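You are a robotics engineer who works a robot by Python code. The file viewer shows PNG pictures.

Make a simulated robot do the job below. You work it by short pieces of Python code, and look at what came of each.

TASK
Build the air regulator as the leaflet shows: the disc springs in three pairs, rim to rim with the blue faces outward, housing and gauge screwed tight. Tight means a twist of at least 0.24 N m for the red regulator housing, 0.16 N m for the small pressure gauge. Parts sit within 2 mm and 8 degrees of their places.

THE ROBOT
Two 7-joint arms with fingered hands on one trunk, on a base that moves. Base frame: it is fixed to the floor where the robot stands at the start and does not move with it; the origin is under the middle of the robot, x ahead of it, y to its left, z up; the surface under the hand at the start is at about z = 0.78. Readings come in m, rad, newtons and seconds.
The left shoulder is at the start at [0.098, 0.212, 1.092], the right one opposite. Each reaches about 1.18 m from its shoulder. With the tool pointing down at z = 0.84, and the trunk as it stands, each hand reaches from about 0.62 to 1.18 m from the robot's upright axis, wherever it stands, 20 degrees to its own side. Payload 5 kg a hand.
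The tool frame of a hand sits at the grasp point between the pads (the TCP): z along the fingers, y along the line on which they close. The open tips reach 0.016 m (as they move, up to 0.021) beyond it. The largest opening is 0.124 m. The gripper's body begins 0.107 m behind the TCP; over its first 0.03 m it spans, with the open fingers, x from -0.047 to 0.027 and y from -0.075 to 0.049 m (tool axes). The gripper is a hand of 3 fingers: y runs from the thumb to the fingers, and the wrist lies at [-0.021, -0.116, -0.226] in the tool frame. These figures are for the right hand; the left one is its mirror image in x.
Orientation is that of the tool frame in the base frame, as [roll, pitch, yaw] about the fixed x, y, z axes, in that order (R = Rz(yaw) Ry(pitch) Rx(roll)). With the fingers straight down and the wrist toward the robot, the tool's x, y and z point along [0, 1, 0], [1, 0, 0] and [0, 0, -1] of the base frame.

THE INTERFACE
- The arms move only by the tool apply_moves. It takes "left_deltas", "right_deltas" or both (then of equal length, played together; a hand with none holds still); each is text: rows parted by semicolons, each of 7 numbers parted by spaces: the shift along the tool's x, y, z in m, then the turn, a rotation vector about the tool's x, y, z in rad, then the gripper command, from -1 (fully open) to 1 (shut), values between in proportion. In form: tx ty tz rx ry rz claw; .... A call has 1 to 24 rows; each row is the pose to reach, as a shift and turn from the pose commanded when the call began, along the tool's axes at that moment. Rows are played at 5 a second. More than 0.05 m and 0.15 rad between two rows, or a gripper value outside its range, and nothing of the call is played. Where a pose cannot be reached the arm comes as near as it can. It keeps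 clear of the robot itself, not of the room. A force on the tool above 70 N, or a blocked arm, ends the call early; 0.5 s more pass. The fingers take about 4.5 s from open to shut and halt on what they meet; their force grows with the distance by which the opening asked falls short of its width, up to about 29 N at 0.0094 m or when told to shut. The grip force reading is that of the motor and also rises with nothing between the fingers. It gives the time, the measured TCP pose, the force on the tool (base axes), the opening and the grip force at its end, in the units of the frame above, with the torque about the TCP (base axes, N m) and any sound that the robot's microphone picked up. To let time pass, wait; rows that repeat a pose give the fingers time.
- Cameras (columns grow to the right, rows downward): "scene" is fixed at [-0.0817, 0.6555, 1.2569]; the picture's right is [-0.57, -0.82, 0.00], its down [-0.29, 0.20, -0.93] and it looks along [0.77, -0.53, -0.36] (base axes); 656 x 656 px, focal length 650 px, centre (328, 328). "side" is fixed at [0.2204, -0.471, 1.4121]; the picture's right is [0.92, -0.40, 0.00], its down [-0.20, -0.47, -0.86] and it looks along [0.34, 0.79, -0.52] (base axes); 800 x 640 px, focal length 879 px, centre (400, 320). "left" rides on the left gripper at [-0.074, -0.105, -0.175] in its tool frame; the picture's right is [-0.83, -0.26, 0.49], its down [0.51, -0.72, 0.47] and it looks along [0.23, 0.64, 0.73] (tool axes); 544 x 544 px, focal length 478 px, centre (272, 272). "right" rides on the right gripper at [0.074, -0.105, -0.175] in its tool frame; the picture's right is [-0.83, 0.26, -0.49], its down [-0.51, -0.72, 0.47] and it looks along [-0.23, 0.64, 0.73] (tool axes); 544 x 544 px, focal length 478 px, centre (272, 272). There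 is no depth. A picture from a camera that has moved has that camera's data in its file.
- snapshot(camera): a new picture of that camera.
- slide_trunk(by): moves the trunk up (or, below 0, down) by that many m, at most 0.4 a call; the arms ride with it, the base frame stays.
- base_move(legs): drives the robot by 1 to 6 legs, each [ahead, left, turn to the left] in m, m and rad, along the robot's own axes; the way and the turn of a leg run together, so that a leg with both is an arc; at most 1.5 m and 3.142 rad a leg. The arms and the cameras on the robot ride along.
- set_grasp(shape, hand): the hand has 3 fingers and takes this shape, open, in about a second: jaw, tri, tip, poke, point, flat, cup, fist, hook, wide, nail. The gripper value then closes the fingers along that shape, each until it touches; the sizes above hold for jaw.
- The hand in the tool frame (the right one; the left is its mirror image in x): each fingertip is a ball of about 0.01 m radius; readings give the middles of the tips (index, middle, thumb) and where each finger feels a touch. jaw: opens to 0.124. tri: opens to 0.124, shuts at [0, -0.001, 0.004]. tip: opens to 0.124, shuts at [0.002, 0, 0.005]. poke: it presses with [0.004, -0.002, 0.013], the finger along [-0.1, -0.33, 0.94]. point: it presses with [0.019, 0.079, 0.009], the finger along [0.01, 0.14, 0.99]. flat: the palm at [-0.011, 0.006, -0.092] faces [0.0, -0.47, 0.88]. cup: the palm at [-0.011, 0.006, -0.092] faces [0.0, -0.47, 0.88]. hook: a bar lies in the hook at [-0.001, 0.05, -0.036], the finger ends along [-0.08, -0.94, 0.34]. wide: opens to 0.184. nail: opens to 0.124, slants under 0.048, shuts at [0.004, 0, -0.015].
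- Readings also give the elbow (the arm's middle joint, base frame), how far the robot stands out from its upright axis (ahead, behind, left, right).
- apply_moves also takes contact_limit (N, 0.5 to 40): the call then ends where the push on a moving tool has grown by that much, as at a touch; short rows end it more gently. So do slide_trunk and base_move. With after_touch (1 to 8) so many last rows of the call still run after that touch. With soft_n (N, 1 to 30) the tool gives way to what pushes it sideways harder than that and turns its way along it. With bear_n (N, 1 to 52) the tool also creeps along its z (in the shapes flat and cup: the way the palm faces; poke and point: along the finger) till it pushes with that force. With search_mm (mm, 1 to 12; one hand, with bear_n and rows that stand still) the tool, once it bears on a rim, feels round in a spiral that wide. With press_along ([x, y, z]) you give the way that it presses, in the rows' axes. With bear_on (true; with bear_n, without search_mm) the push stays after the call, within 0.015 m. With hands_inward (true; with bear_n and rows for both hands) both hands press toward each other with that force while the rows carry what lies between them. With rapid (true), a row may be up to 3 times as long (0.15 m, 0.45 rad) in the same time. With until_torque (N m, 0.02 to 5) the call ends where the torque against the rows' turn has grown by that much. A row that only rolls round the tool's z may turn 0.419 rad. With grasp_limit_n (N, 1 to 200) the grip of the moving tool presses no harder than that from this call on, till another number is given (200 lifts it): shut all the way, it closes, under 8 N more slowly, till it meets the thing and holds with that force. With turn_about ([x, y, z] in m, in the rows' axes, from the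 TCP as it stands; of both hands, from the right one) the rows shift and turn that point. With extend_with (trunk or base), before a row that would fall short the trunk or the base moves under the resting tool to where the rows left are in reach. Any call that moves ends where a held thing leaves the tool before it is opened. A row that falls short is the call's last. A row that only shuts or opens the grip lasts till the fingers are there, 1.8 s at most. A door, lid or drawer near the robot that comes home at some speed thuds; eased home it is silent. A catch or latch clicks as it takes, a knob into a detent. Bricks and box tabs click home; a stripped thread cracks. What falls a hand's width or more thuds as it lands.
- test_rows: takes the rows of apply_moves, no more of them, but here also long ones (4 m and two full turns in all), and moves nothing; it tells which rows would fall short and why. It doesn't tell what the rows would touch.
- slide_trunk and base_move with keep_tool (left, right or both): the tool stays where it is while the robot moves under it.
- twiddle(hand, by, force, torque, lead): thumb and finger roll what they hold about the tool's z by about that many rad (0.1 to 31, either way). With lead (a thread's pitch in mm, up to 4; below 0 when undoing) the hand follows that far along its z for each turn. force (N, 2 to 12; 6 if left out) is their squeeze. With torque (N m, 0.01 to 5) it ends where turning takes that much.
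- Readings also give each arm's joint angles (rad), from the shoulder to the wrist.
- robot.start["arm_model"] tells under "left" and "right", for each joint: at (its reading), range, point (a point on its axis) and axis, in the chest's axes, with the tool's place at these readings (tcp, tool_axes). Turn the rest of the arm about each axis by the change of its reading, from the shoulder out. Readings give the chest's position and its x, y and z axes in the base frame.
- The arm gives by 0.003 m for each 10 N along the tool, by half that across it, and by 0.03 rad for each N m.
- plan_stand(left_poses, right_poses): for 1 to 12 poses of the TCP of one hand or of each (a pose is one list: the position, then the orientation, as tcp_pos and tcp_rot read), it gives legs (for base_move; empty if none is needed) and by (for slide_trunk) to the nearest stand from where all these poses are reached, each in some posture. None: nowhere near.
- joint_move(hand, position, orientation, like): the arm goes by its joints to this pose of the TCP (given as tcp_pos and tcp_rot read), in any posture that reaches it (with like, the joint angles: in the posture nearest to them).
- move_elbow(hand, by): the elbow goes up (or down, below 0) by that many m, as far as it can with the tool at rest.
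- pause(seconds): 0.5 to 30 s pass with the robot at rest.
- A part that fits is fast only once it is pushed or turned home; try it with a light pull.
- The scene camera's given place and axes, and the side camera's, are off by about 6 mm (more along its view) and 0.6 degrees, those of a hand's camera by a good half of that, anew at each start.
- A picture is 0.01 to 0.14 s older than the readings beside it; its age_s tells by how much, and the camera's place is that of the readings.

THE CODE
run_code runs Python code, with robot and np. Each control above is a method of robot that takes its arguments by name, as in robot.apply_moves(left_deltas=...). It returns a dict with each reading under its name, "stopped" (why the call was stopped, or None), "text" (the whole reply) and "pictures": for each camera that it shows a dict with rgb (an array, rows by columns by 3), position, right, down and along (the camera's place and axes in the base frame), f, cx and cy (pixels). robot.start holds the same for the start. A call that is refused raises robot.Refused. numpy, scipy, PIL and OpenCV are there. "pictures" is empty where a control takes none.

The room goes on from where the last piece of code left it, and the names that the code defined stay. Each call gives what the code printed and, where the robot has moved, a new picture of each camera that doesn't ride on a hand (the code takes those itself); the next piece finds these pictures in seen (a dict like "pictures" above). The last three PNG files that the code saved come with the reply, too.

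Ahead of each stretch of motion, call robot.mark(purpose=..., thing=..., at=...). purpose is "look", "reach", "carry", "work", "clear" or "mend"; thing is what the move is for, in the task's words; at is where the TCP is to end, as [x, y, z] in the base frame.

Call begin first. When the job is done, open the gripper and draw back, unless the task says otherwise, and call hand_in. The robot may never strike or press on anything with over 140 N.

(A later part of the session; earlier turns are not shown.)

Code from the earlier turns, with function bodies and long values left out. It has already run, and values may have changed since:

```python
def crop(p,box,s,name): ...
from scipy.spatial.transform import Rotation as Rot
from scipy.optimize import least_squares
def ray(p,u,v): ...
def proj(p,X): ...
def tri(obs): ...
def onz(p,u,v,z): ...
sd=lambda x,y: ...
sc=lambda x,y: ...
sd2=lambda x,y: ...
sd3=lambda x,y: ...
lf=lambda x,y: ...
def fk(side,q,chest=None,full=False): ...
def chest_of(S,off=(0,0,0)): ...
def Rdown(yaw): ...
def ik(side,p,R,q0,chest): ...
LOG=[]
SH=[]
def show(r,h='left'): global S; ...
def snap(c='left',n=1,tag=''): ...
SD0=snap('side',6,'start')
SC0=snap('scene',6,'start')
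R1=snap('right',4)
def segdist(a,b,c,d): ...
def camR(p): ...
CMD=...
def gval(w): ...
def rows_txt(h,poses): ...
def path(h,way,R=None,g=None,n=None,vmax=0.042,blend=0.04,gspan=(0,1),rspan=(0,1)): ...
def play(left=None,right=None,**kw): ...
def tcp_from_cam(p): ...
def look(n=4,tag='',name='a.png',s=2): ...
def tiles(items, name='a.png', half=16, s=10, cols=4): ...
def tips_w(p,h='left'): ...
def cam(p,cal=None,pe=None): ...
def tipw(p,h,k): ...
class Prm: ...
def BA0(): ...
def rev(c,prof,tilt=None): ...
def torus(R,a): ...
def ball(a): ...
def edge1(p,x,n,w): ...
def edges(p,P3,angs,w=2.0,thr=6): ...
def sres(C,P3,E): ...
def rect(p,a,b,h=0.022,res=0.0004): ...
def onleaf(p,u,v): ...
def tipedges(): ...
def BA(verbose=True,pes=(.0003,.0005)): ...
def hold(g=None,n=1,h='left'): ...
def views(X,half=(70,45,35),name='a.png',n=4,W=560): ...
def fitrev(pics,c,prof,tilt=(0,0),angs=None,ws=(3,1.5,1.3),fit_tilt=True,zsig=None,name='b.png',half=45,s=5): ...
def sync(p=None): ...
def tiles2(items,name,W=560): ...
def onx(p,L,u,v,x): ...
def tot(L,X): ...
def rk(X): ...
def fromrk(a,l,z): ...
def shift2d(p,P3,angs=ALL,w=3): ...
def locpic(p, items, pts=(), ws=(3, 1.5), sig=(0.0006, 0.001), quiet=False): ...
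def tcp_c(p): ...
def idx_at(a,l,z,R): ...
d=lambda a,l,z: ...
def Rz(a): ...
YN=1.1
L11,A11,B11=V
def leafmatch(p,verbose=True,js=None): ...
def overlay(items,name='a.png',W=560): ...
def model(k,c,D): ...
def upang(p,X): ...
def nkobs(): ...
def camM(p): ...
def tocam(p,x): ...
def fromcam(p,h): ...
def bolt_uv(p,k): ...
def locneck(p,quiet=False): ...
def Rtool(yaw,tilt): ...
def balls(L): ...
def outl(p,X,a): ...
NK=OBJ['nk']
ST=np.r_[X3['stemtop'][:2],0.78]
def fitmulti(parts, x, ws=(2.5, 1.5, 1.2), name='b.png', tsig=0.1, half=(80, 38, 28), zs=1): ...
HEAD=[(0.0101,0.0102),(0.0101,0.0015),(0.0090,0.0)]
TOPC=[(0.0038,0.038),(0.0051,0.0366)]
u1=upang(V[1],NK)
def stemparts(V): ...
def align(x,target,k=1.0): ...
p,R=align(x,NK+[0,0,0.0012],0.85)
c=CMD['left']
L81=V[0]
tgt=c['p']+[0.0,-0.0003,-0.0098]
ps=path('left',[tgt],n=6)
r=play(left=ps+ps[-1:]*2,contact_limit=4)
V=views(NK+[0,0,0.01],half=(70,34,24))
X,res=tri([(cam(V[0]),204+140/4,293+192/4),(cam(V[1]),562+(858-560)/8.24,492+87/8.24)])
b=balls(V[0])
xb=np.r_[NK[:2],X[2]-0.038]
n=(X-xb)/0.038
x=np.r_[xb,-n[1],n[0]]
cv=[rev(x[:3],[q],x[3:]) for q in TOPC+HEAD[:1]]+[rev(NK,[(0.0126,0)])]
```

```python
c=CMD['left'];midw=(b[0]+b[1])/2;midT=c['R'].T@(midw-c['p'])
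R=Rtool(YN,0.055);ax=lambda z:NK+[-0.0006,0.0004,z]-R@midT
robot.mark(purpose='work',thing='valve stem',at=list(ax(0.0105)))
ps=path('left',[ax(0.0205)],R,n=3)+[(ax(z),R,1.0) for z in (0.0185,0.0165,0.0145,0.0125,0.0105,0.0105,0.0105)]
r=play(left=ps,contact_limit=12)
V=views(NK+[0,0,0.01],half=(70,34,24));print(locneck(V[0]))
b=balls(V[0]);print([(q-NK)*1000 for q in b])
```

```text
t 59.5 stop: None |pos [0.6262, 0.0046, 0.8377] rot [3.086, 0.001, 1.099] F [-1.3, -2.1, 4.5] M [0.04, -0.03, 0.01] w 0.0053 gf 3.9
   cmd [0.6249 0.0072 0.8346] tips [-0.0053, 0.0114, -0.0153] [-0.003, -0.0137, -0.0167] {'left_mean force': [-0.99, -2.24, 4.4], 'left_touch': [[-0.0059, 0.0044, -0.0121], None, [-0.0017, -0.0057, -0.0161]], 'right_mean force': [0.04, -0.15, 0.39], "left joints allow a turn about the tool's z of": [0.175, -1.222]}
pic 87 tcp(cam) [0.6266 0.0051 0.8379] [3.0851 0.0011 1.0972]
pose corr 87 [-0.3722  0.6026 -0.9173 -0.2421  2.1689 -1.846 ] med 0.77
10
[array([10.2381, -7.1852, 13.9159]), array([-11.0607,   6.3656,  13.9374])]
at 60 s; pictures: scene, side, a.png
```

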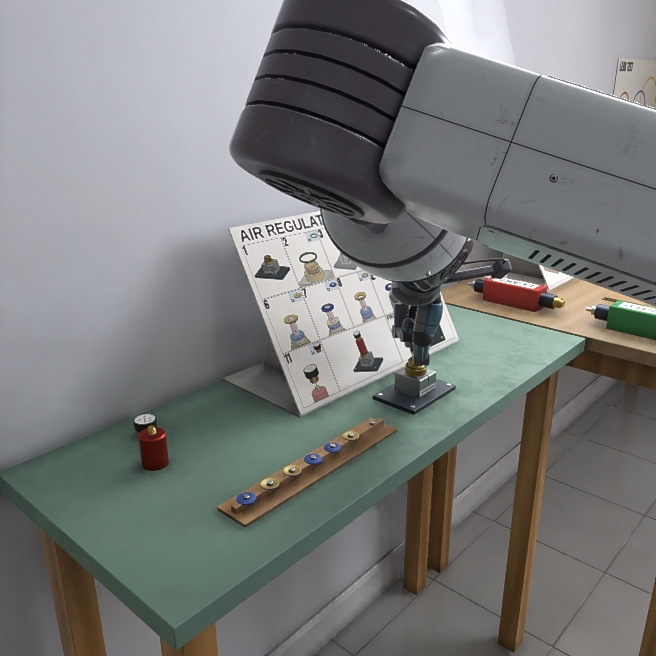

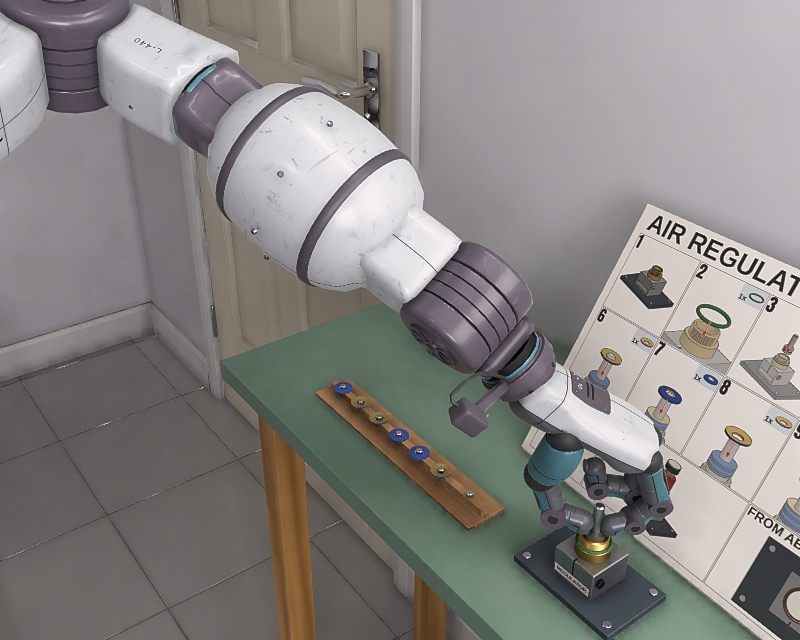

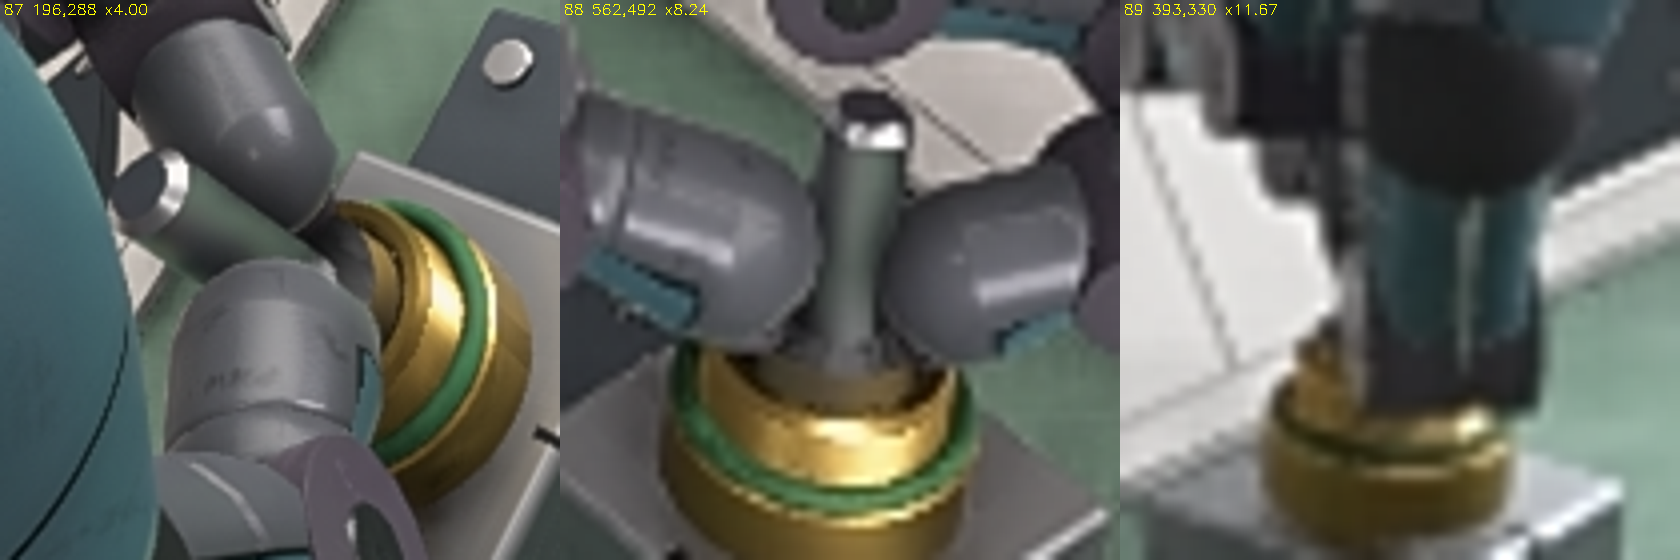

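```python
def stemtop(V,z0):
    parts=[(V[0],TOPC,range(110,330,10)),(V[1],TOPC,u1+np.arange(-30,91,10))]
    best=None
    x=fitmulti(parts,np.r_[NK+[0,0,z0-0.038],0,0],ws=(4,2.5,1.5,1.2),tsig=0.001)
    X=x[:3]+[0,0,0.038];print('top',(X-NK)*1000);return X
print(tri([(cam(V[0]),196+143/4,288+186/4),(cam(V[1]),562+(874-560)/8.24,492+108/8.24)])[0]-NK)
c=CMD['left'];ps=path('left',[c['p']+[-0.0004,-0.0005,-0.0055]],n=4)
r=play(left=ps+ps[-1:]*2,contact_limit=15)
V=views(NK+[0,0,0.01],half=(70,34,24));print(locneck(V[0]))
b=balls(V[0]);print([(q-NK)*1000 for q in b]);X=stemtop(V,0.0305)
```

```text
[0.0014 0.0012 0.0328]
t 60.9 stop: None |pos [0.6265, 0.0038, 0.8364] rot [3.082, 0.002, 1.098] F [1.1, -1.8, 10.3] M [0.01, 0.03, 0.0] w 0.0067 gf 4.0
   cmd [0.6245 0.0067 0.8291] tips [-0.0053, 0.0114, -0.0153] [-0.003, -0.0137, -0.0167] {'left_mean force': [1.15, -1.93, 10.66], 'left_touch': [[-0.0065, 0.0038, -0.0102], None, [-0.001, -0.0052, -0.0136]], 'right_mean force': [-0.47, -0.27, -0.22], "left joints allow a turn about the tool's z of": [0.175, -1.222]}
pic 90 tcp(cam) [0.6256 0.0056 0.8353] [3.0827 0.0014 1.0979]
pose corr 90 [-0.0413 -0.4003 -0.1811 -1.4454  1.4936 -1.2915] med 0.77
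10
[array([ 9.6738, -7.7196, 12.1239]), array([-11.6413,   5.8053,  12.0528])]
fit [0.6222 0.0033 0.8328] tilt deg [0.0018 0.0004] n [19, 13] med 0.13
top [-0.3714  0.2469 32.0501]
at 61 s; pictures: scene, side, a.png
```

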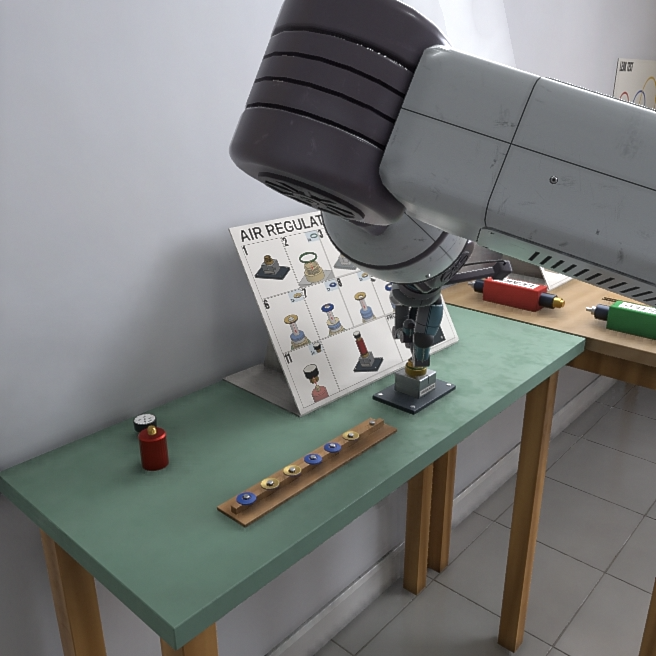

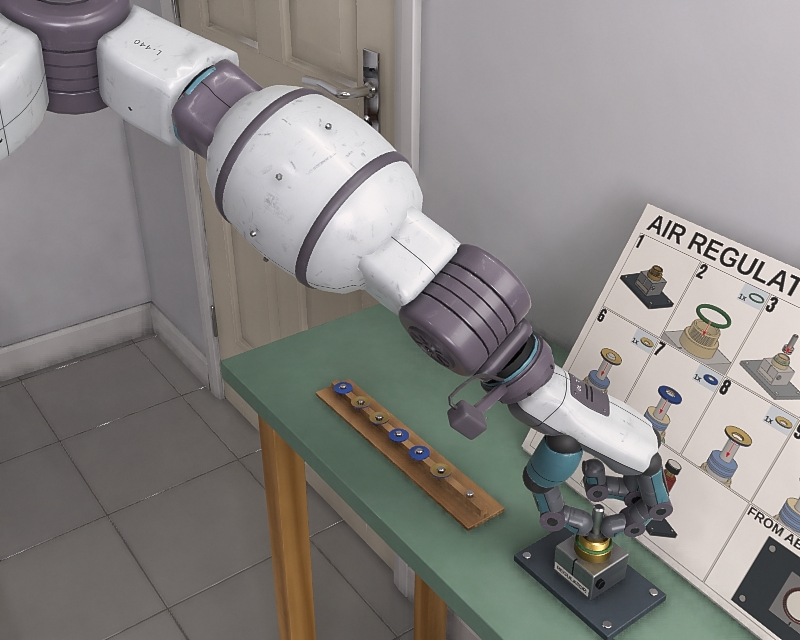

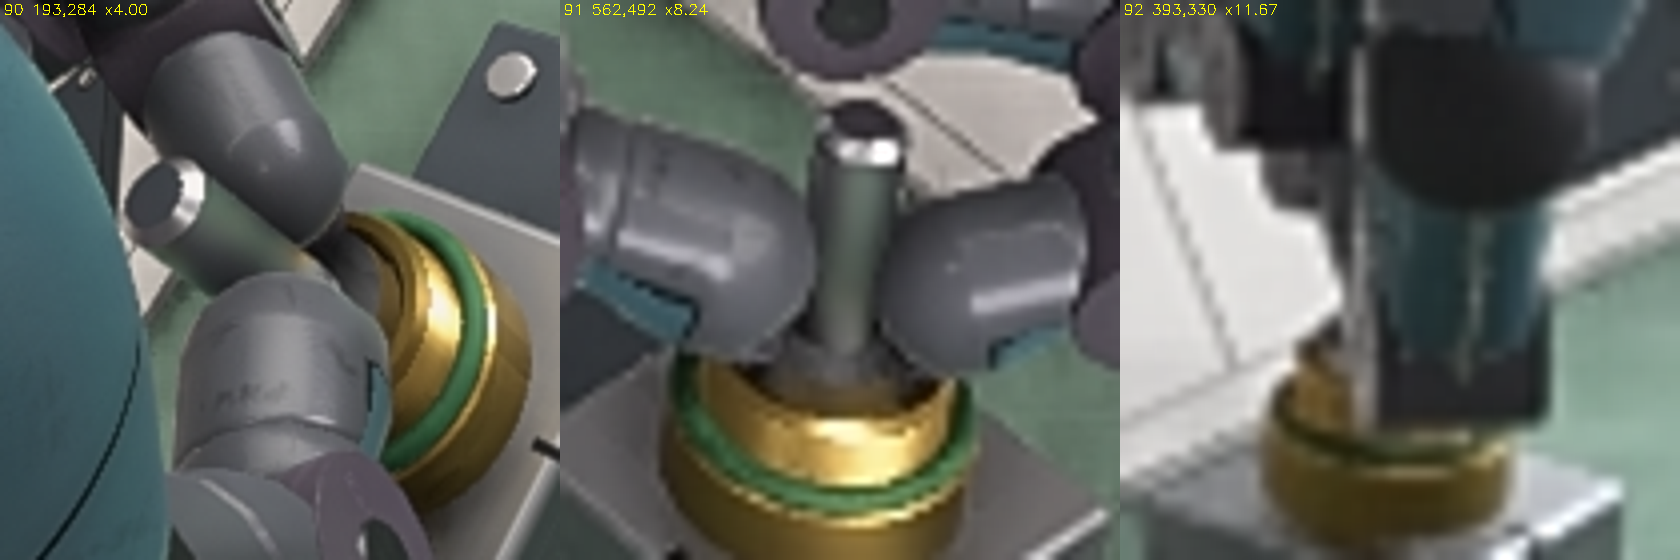

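```python
c=CMD['left'];ps=path('left',[c['p']+[0.0002,-0.0004,-0.007]],n=4)
r=play(left=ps+ps[-1:]*2,contact_limit=15)
V=views(NK+[0,0,0.01],half=(70,34,24));print(locneck(V[0]))
b=balls(V[0]);print([(q-NK)*1000 for q in b]);X=stemtop(V,0.0305)
```

```text
t 62.3 stop: None |pos [0.6247, 0.0041, 0.8356] rot [3.078, 0.003, 1.1] F [-0.1, 1.3, 21.5] M [-0.04, 0.07, 0.04] w 0.0083 gf 3.6
   cmd [0.6247 0.0063 0.8221] tips [-0.0064, 0.0108, -0.0162] [-0.0028, -0.0135, -0.0183] {'left_mean force': [-0.16, 0.26, 20.86], 'left_touch': [[-0.0077, 0.0038, -0.0089], None, [0.0001, -0.0081, -0.0114]], 'right_mean force': [0.44, -0.42, -0.2], "left joints allow a turn about the tool's z of": [0.175, -1.222]}
pic 93 tcp(cam) [0.6252 0.0054 0.8353] [3.0786 0.0046 1.0983]
pose corr 93 [ 0.5834 -0.4957 -1.0511 -0.4144  1.5062 -1.3417] med 0.96
10
[array([ 8.849 , -8.4944, 12.2224]), array([-11.2035,   5.8384,  12.7963])]
fit [0.6222 0.0032 0.8327] tilt deg [0.001  0.0011] n [20, 13] med 0.17
top [-0.3197  0.1538 32.0094]
at 62 s; pictures: scene, side, a.png
```

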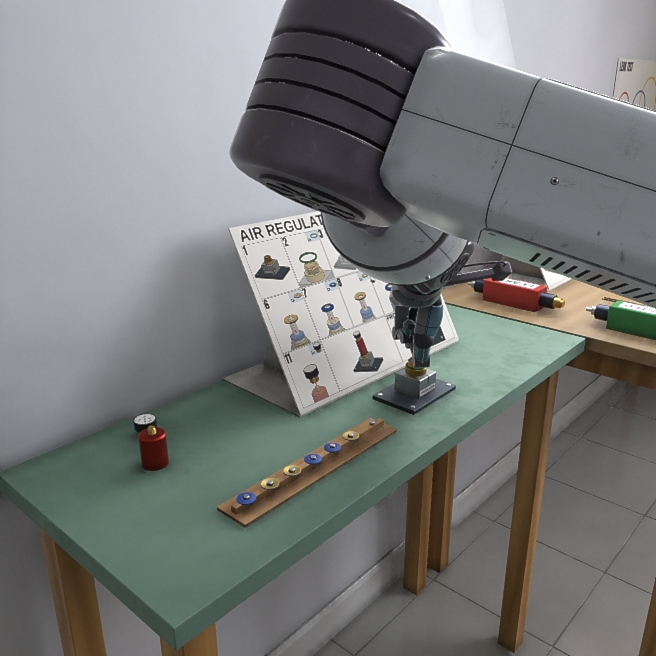

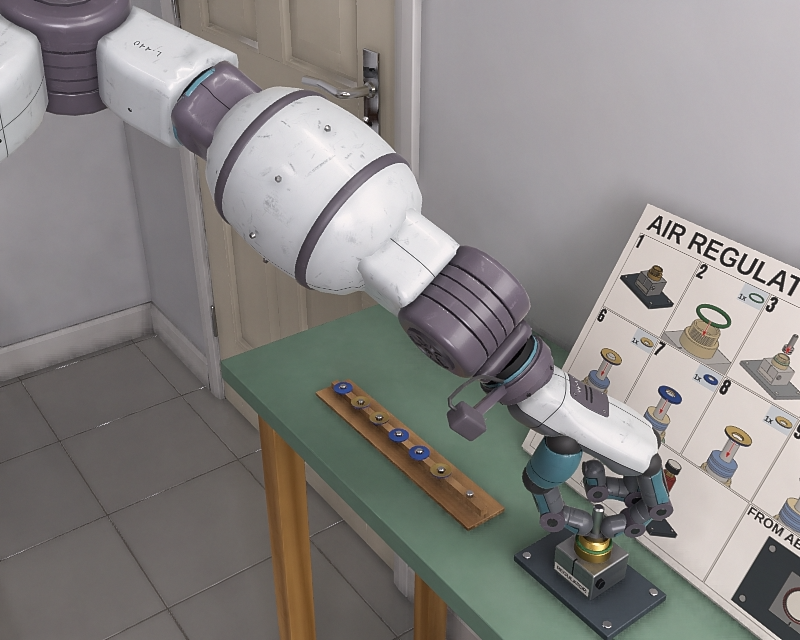

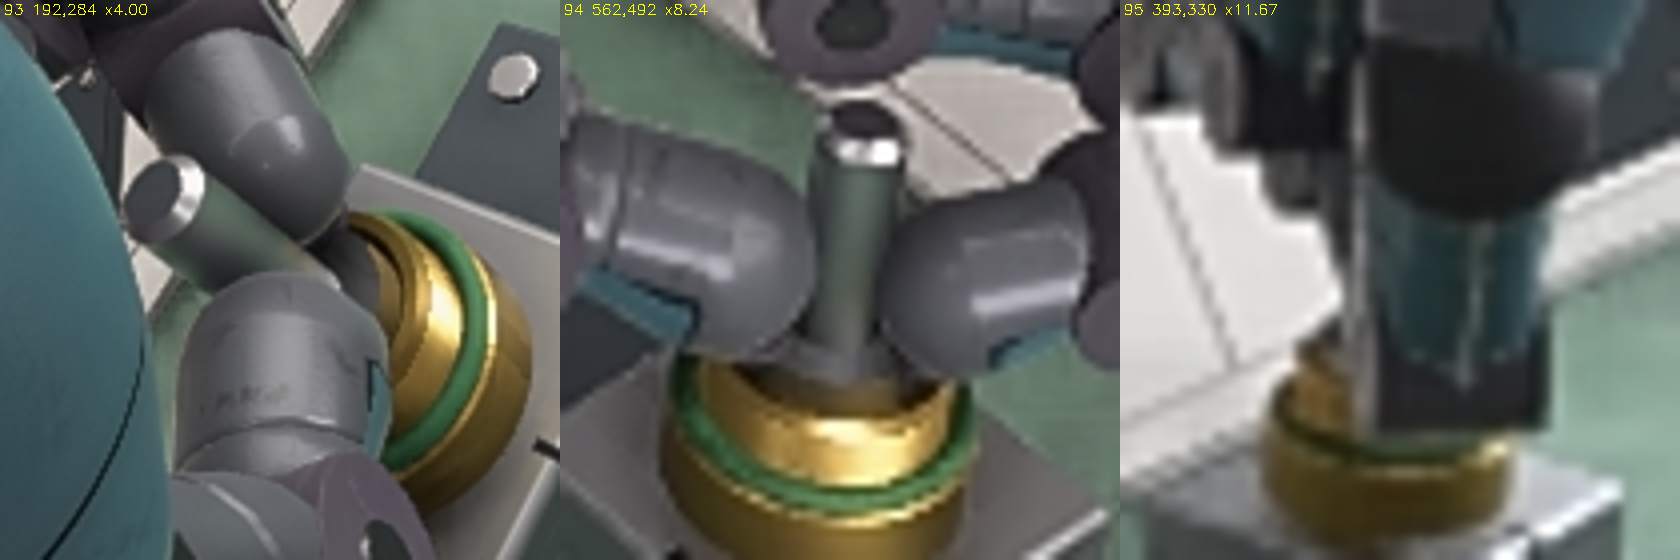

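```python
for i0,z0 in((78,0.008),(81,0.001)):
    W_=SH[i0:i0+3];x=np.r_[NK+[0,0,z0],0,0.03 if i0==78 else 0,0.0395,0.0105,0.0098]
    def prof(x): return [(x[7],x[6]),(x[7],0.0012),(x[7]-0.001,0)],[(0.0038,x[5]),(0.005,x[5]-0.0014)]
    for w in(2.5,1.5,1.2):
        pa=stemparts(W_);sel=lambda pf,x:prof(x)[0] if pf is HEAD else prof(x)[1]
        Es=[edges(p,rev(x[:3],sel(pf,x),x[3:5]),an,w=w if p['cam']=='left' else 1.2) for p,pf,an in pa]
        so=least_squares(lambda x:np.concatenate([sres(cam(p),rev(x[:3],sel(pf,x),x[3:5]),E) for (p,pf,an),E in zip(pa,Es) if len(E)]),x,x_scale=[.001]*3+[.05]*2+[.001]*3,loss='soft_l1',f_scale=.3);x=so.x
    print((x[:3]-NK)*1000,np.degrees(x[3:5]),x[5:]*1000,np.median(np.abs(so.fun)))
for p in (SD0,SC0):
    E=edges(p,rev(ST,HEAD),range(60,125,10),w=2);print(sres(cam(p),rev(ST,HEAD),E).round(1))
crop(L11,(0,0,140,90),8,'b.png');crop(R1,(280,110,350,190),10,'c.png')
```

```text
[ 0.7052 -0.5636  8.1939] [-1.7873 -1.0439] [39.2621  9.418   9.2484] 0.2588031276509639
[0.3004 0.2258 0.7038] [-0.3147 -1.4936] [40.0115 11.8975  9.7247] 0.10906358022413087
[ 0.7  0.9  1.2  1.3  1.2 -0.6 -0.6]
[-0.8 -0.9 -1.1 -1.2 -1.3 -1.3 -1.2]
at 62 s; pictures: b.png, c.png
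```

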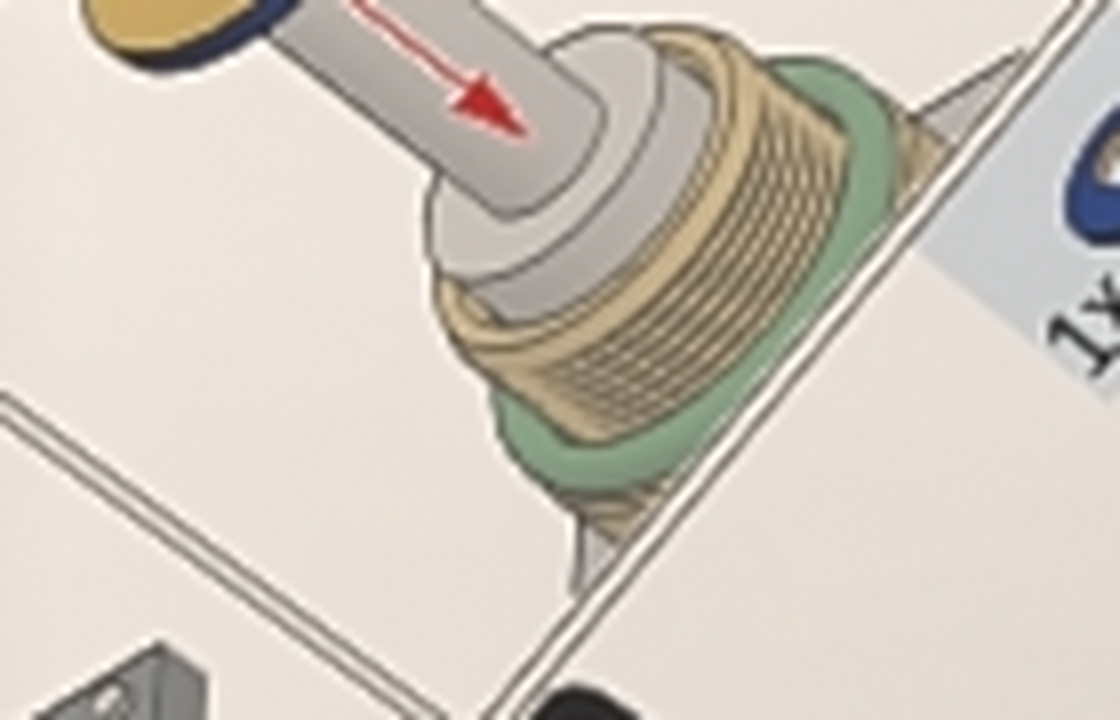

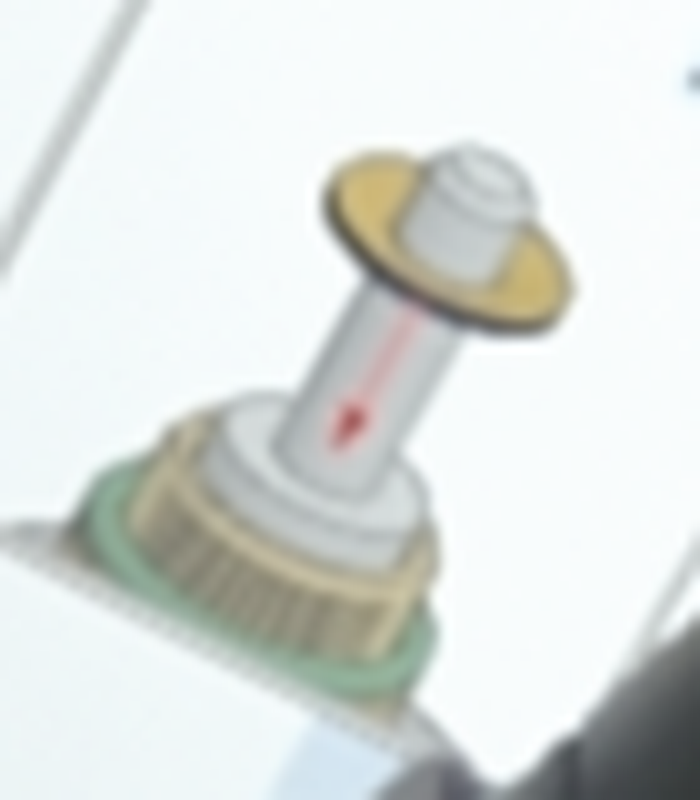

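```python
c=CMD['left'];tgt=np.array([0.6249,0.0072,0.8445])
robot.mark(purpose='work',thing='valve stem',at=list(tgt))
r=play(left=path('left',[tgt],n=5))
V=views(NK+[0,0,0.01],half=(70,34,24));print(locneck(V[0]))
b=balls(V[0]);print([(q-NK)*1000 for q in b]);X=stemtop(V,0.032)
```

```text
t 63.7 stop: None |pos [0.6251, 0.0048, 0.8461] rot [3.085, 0.002, 1.098] F [0.1, 0.4, -1.0] M [-0.02, 0.0, 0.0] w 0.0051 gf 3.4
   cmd [0.6249 0.0072 0.8445] tips [-0.0061, 0.0109, -0.0135] [-0.0022, -0.015, -0.0175] {'left_touch': [[-0.0027, 0.0033, -0.015], None, [-0.0022, -0.0047, -0.0163]], "left joints allow a turn about the tool's z of": [0.175, -1.222]}
pic 96 tcp(cam) [0.6255 0.0051 0.8447] [3.0869 0.0021 1.0986]
pose corr 96 [ 0.6093  1.14   -0.7252 -1.3376  0.9378 -1.4065] med 0.62
11
[array([ 9.6627, -7.3072, 19.2659]), array([-11.7636,   8.0659,  21.8351])]
fit [0.6217 0.0021 0.8344] tilt deg [0.0012 0.0001] n [12, 9] med 0.3
top [-0.9134 -0.9877 33.6912]
at 64 s; pictures: scene, side, a.png
```

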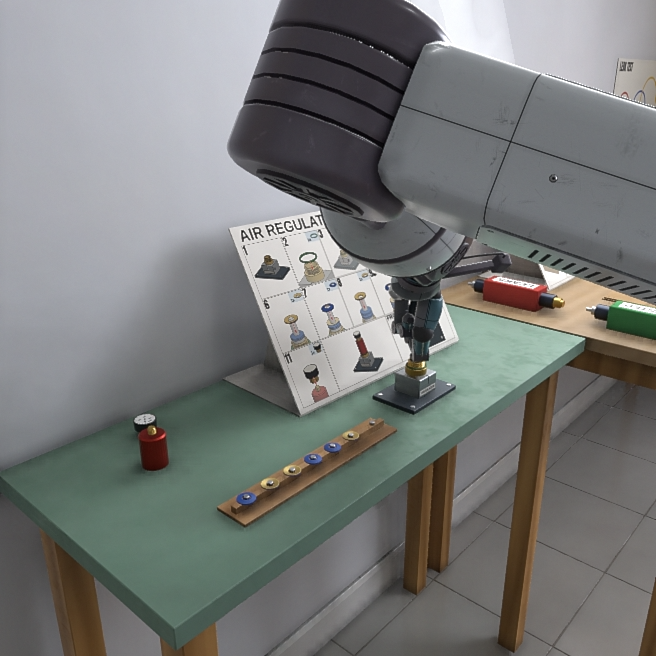

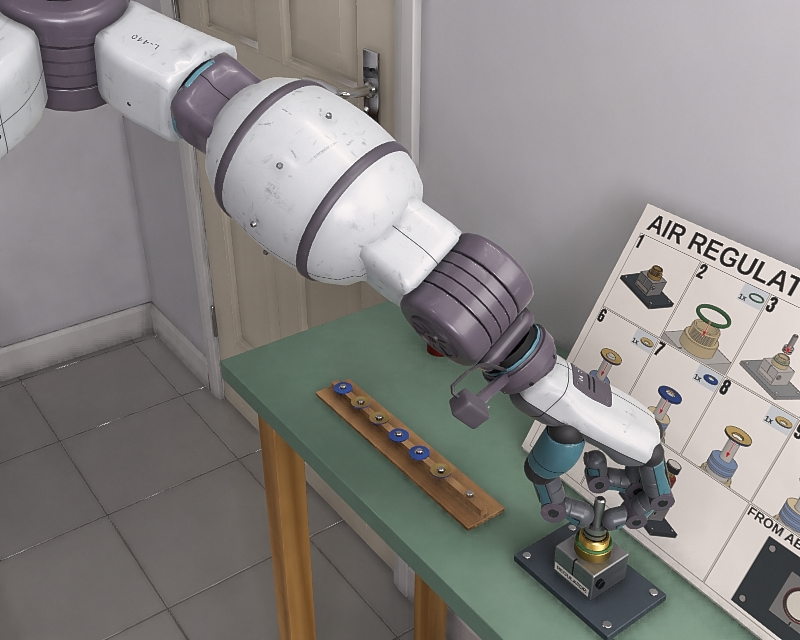

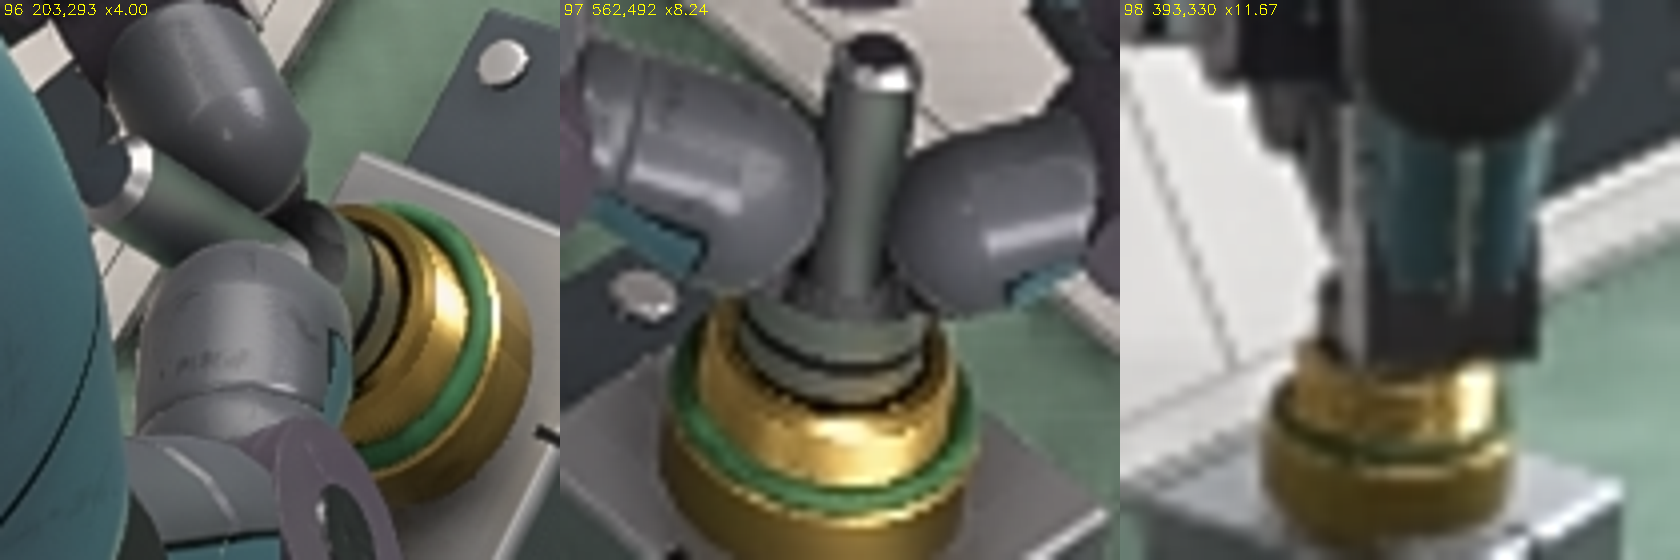

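```python
HEAD=[(0.0097,0.012),(0.0097,0.0012),(0.0087,0.0)];TOPC=[(0.0038,0.040),(0.005,0.0386)]
def stemparts(V): return [(V[0],HEAD,range(-80,60,8)),(V[0],TOPC,range(110,330,10)),(V[1],HEAD,u1+np.arange(85,280,10)),(V[1],TOPC,u1+np.arange(-75,91,15))]
x=fitmulti(stemparts(V),np.r_[NK+[0,0,0.0005],0,0],ws=(3,2,1.5,1.2));print((x[:3]-NK)*1000)
cv=[rev(x[:3],[q],x[3:]) for q in TOPC+HEAD]+[rev(NK,[(0.0126,0)])]
overlay([(p,NK+[0,0,.018],hf,cv) for p,hf in zip(V,(60,30,20))],W=640)
print([k for l in LOG for k in l if 'sound' in k or 'hear' in k]);print([ln for l in LOG for ln in l['text'].split('\n') if not ln.startswith(('left','right','clock','trunk','robot','stands','chest'))])
```

```text
fit [0.6216 0.0029 0.8383] tilt deg [-1.9649  3.1843] n [14, 5, 14, 8] med 0.2
[-0.9803 -0.1392 -0.4065]
[]
['stopped in row 5 (left hand): the held thing left the tool; the commanded pose is now the measured one']
at 64 s; pictures: a.png
```

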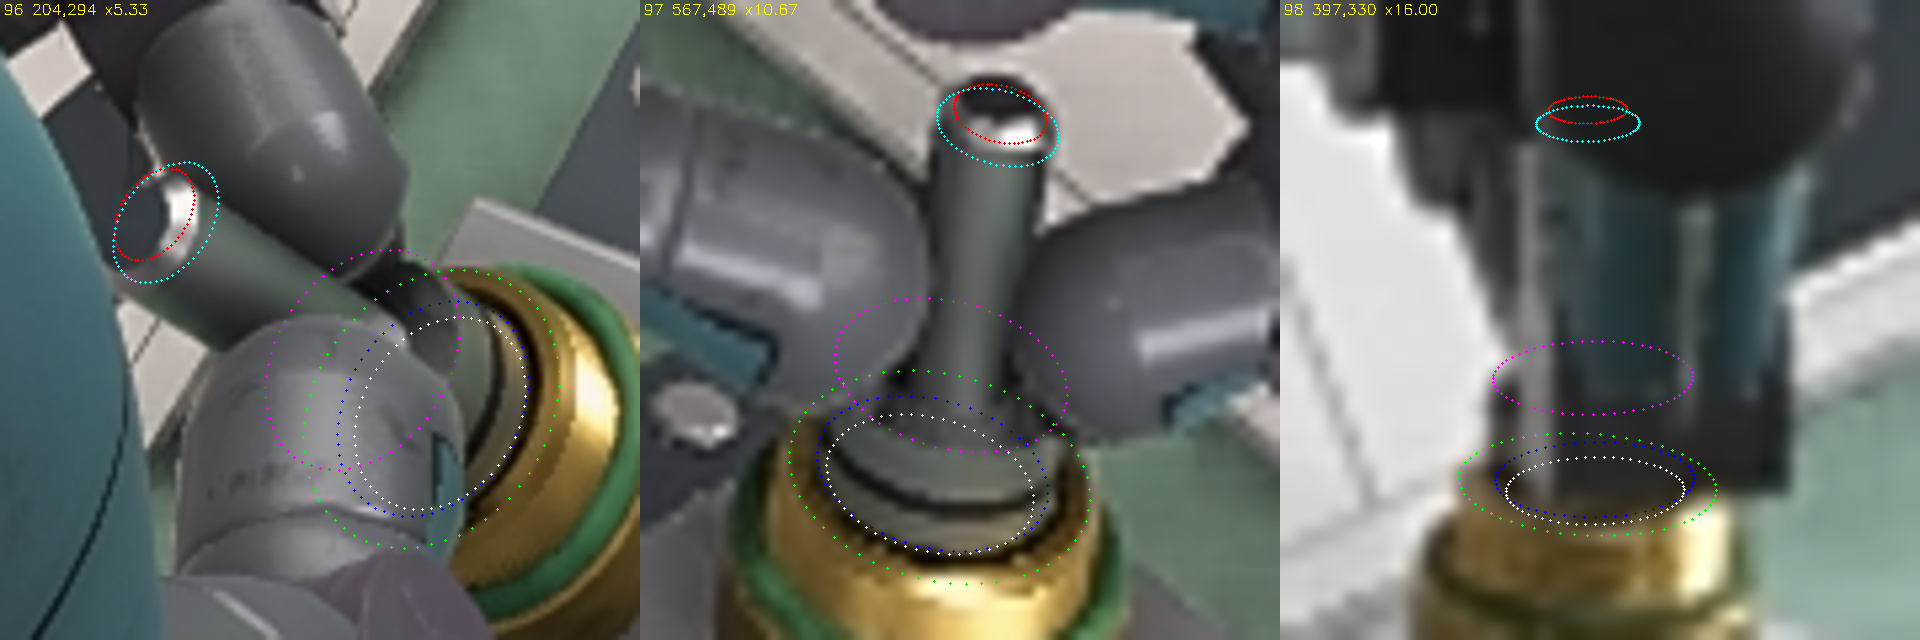

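```python
X,res=tri([(cam(V[0]),229.3,333.8),(cam(V[1]),600.5,498.7)]);print((X-NK)*1000,res)
xb=np.r_[NK[:2]+[-0.0005,0],X[2]-0.04];n=(X-xb)/0.04
x=fitmulti(stemparts(V),np.r_[xb,-n[1],n[0]],ws=(1.5,1.2));print((x[:3]-NK)*1000)
cv=[rev(x[:3],[q],x[3:]) for q in TOPC+HEAD]+[rev(NK,[(0.0126,0)])]
overlay([(p,NK+[0,0,.018],hf,cv) for p,hf in zip(V,(60,30,20))],W=640)
```

```text
[ 1.4997  1.9207 40.4347] [array([0.8, 0.4]), array([ 0.2, -0.4])]
fit [0.6224 0.0025 0.8386] tilt deg [-3.4465  2.1724] n [9, 7, 16, 12] med 0.2
[-0.1902 -0.5565 -0.109 ]
at 64 s; pictures: a.png
```

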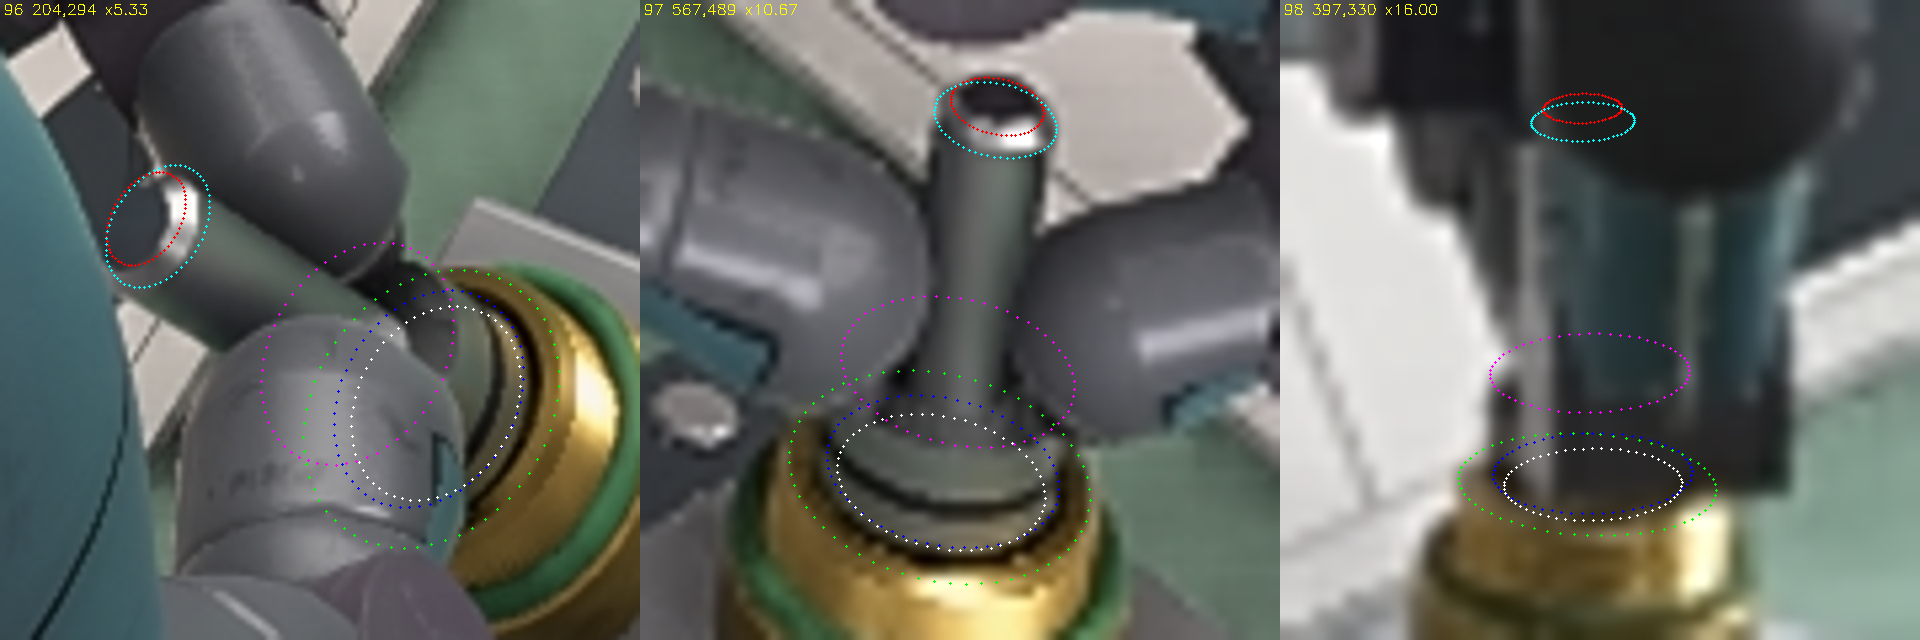

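```python
x=np.r_[NK+[-0.0005,-0.0003,0.0],np.radians([-3.6,2.8])]
p,R=align(x,NK+[0,0,0.0],0.85)
robot.mark(purpose='work',thing='valve stem',at=list(p-[0,0,0.008]))
ps=path('left',[p],R,n=2)+[(p-[0,0,z],R,1.0) for z in(0.0015,0.0035,0.0055,0.0065)]
r=play(left=ps,contact_limit=10)
V=views(NK+[0,0,0.01],half=(70,34,24));print(locneck(V[0]))
b=balls(V[0]);print([(q-NK)*1000 for q in b])
def stemtop(V,z0):
    parts=[(V[0],TOPC,range(110,330,10)),(V[1],TOPC,u1+np.arange(-30,91,10))]
    x=fitmulti(parts,np.r_[NK+[0,0,z0-0.04],0,0],ws=(4,2.5,1.5,1.2),tsig=0.001)
    X=x[:3]+[0,0,0.04];print('top',(X-NK)*1000);return X
X=stemtop(V,0.0335)
```

```text
t 65.4 stop: None |pos [0.6271, 0.0048, 0.8403] rot [3.077, -0.068, 1.099] F [-0.1, -1.3, 0.2] M [0.02, -0.04, -0.01] w 0.0052 gf 3.2
   cmd [0.6252 0.0072 0.8383] tips [-0.0064, 0.0119, -0.0133] [-0.0027, -0.0153, -0.0173] {'left_touch': [[-0.0057, 0.0056, -0.0114], None, [-0.0019, -0.0056, -0.0161]], "left joints allow a turn about the tool's z of": [0.349, -1.047]}
pic 99 tcp(cam) [0.6273 0.0065 0.8399] [ 3.0794 -0.0668  1.0982]
pose corr 99 [-1.0012  0.3028 -1.0891 -1.1513  2.1961 -2.4503] med 0.95
10
[array([ 9.9502, -8.381 , 13.299 ]), array([-12.7882,   7.299 ,  15.8737])]
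fit [0.6244 0.0048 0.8313] tilt deg [-0.0014  0.    ] n [11, 13] med 0.16
top [ 1.7974  1.7741 32.6233]
at 65 s; pictures: scene, side, a.png
```

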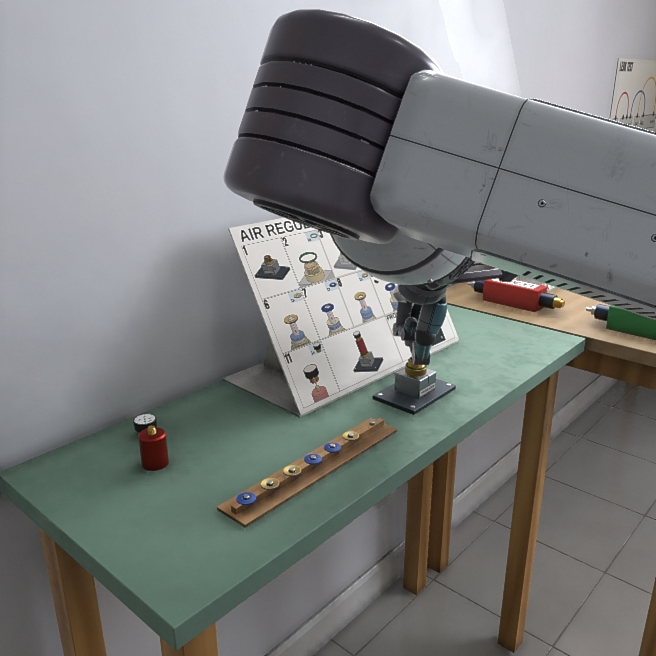

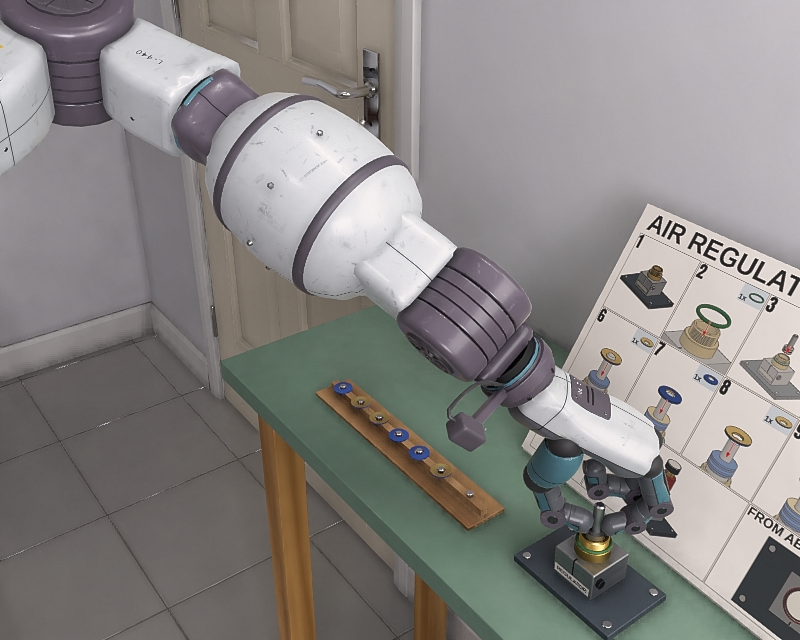

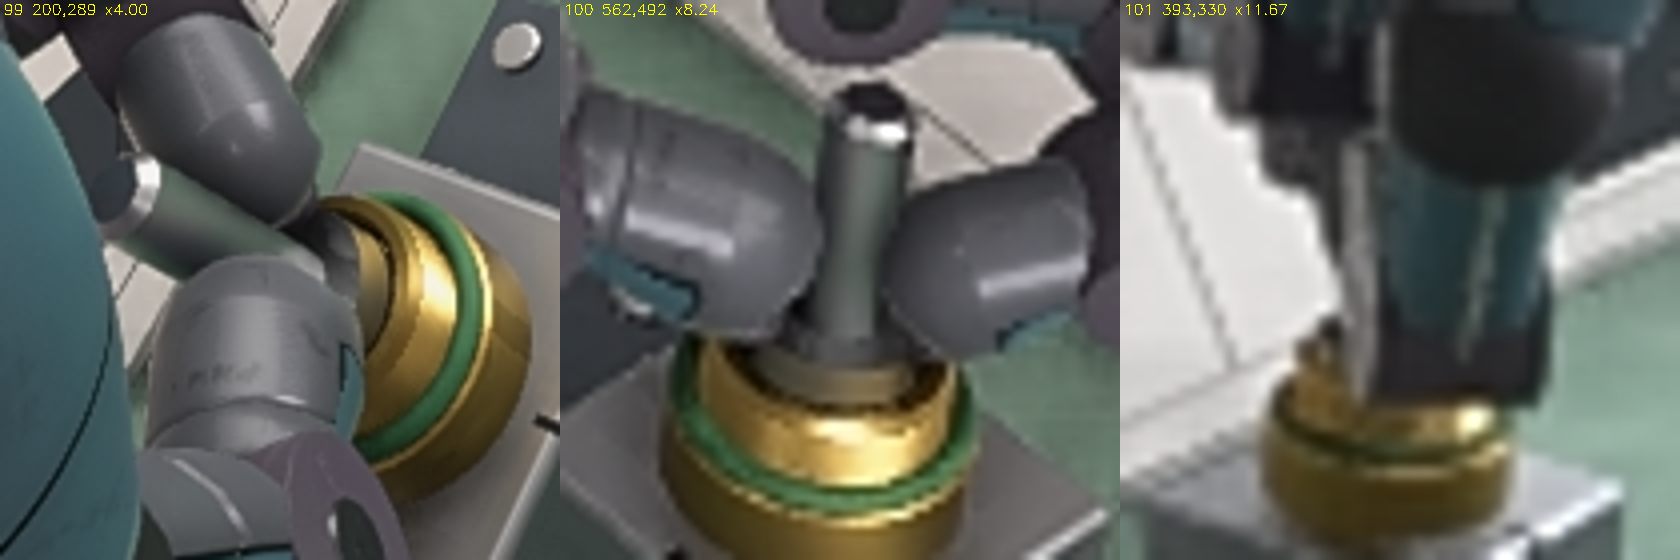

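```python
c=CMD['left'];p=c['p']+[0.0002,0.0005,-0.0035]
r=play(left=path('left',[p],n=2))
robot.mark(purpose='clear',thing='valve stem',at=list(p+[0,0,0.004]))
g=gval(0.029)
r=play(left=[(p,c['R'],gval(0.012)),(p+[0,0,0.002],c['R'],g),(p+[0,0,0.004],c['R'],g),(p+[0,0,0.008],c['R'],g)])
V=views(NK+[0,0,0.012],half=(70,34,24));print(locneck(V[0]));X=stemtop(V,0.032)
```

```text
t 66.4 stop: None |pos [0.6273, 0.0058, 0.8391] rot [3.077, -0.068, 1.097] F [0.6, -3.5, 3.7] M [0.01, 0.05, 0.04] w 0.006 gf 3.7
   cmd [0.6254 0.0077 0.8348] tips [-0.0059, 0.0112, -0.0144] [-0.0027, -0.0153, -0.0173] {'left_touch': [[-0.0051, 0.004, -0.0142], None, [-0.0043, -0.0063, -0.0138]], "left joints allow a turn about the tool's z of": [0.349, -1.047]}
t 68.7 stop: None |pos [0.627, 0.0063, 0.8441] rot [3.079, -0.066, 1.098] F [0.3, -0.7, -0.5] M [0.0, 0.02, 0.01] w 0.0285 gf 0.1
   cmd [0.6254 0.0077 0.8428] tips [-0.0038, 0.0239, -0.0149] [-0.0033, -0.0253, -0.016] {"left joints allow a turn about the tool's z of": [0.349, -1.222]}
pic 102 tcp(cam) [0.6255 0.0076 0.8425] [ 3.0785 -0.0659  1.0996]
pose corr 102 [ 0.5661 -0.1316 -0.3303 -1.8529  0.9607 -4.5724] med 0.67
11
fit [0.6211 0.0018 0.8328] tilt deg [0.0021 0.0003] n [18, 13] med 0.11
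top [-1.5137 -1.2255 34.0747]
at 69 s; pictures: scene, side, a.png
```

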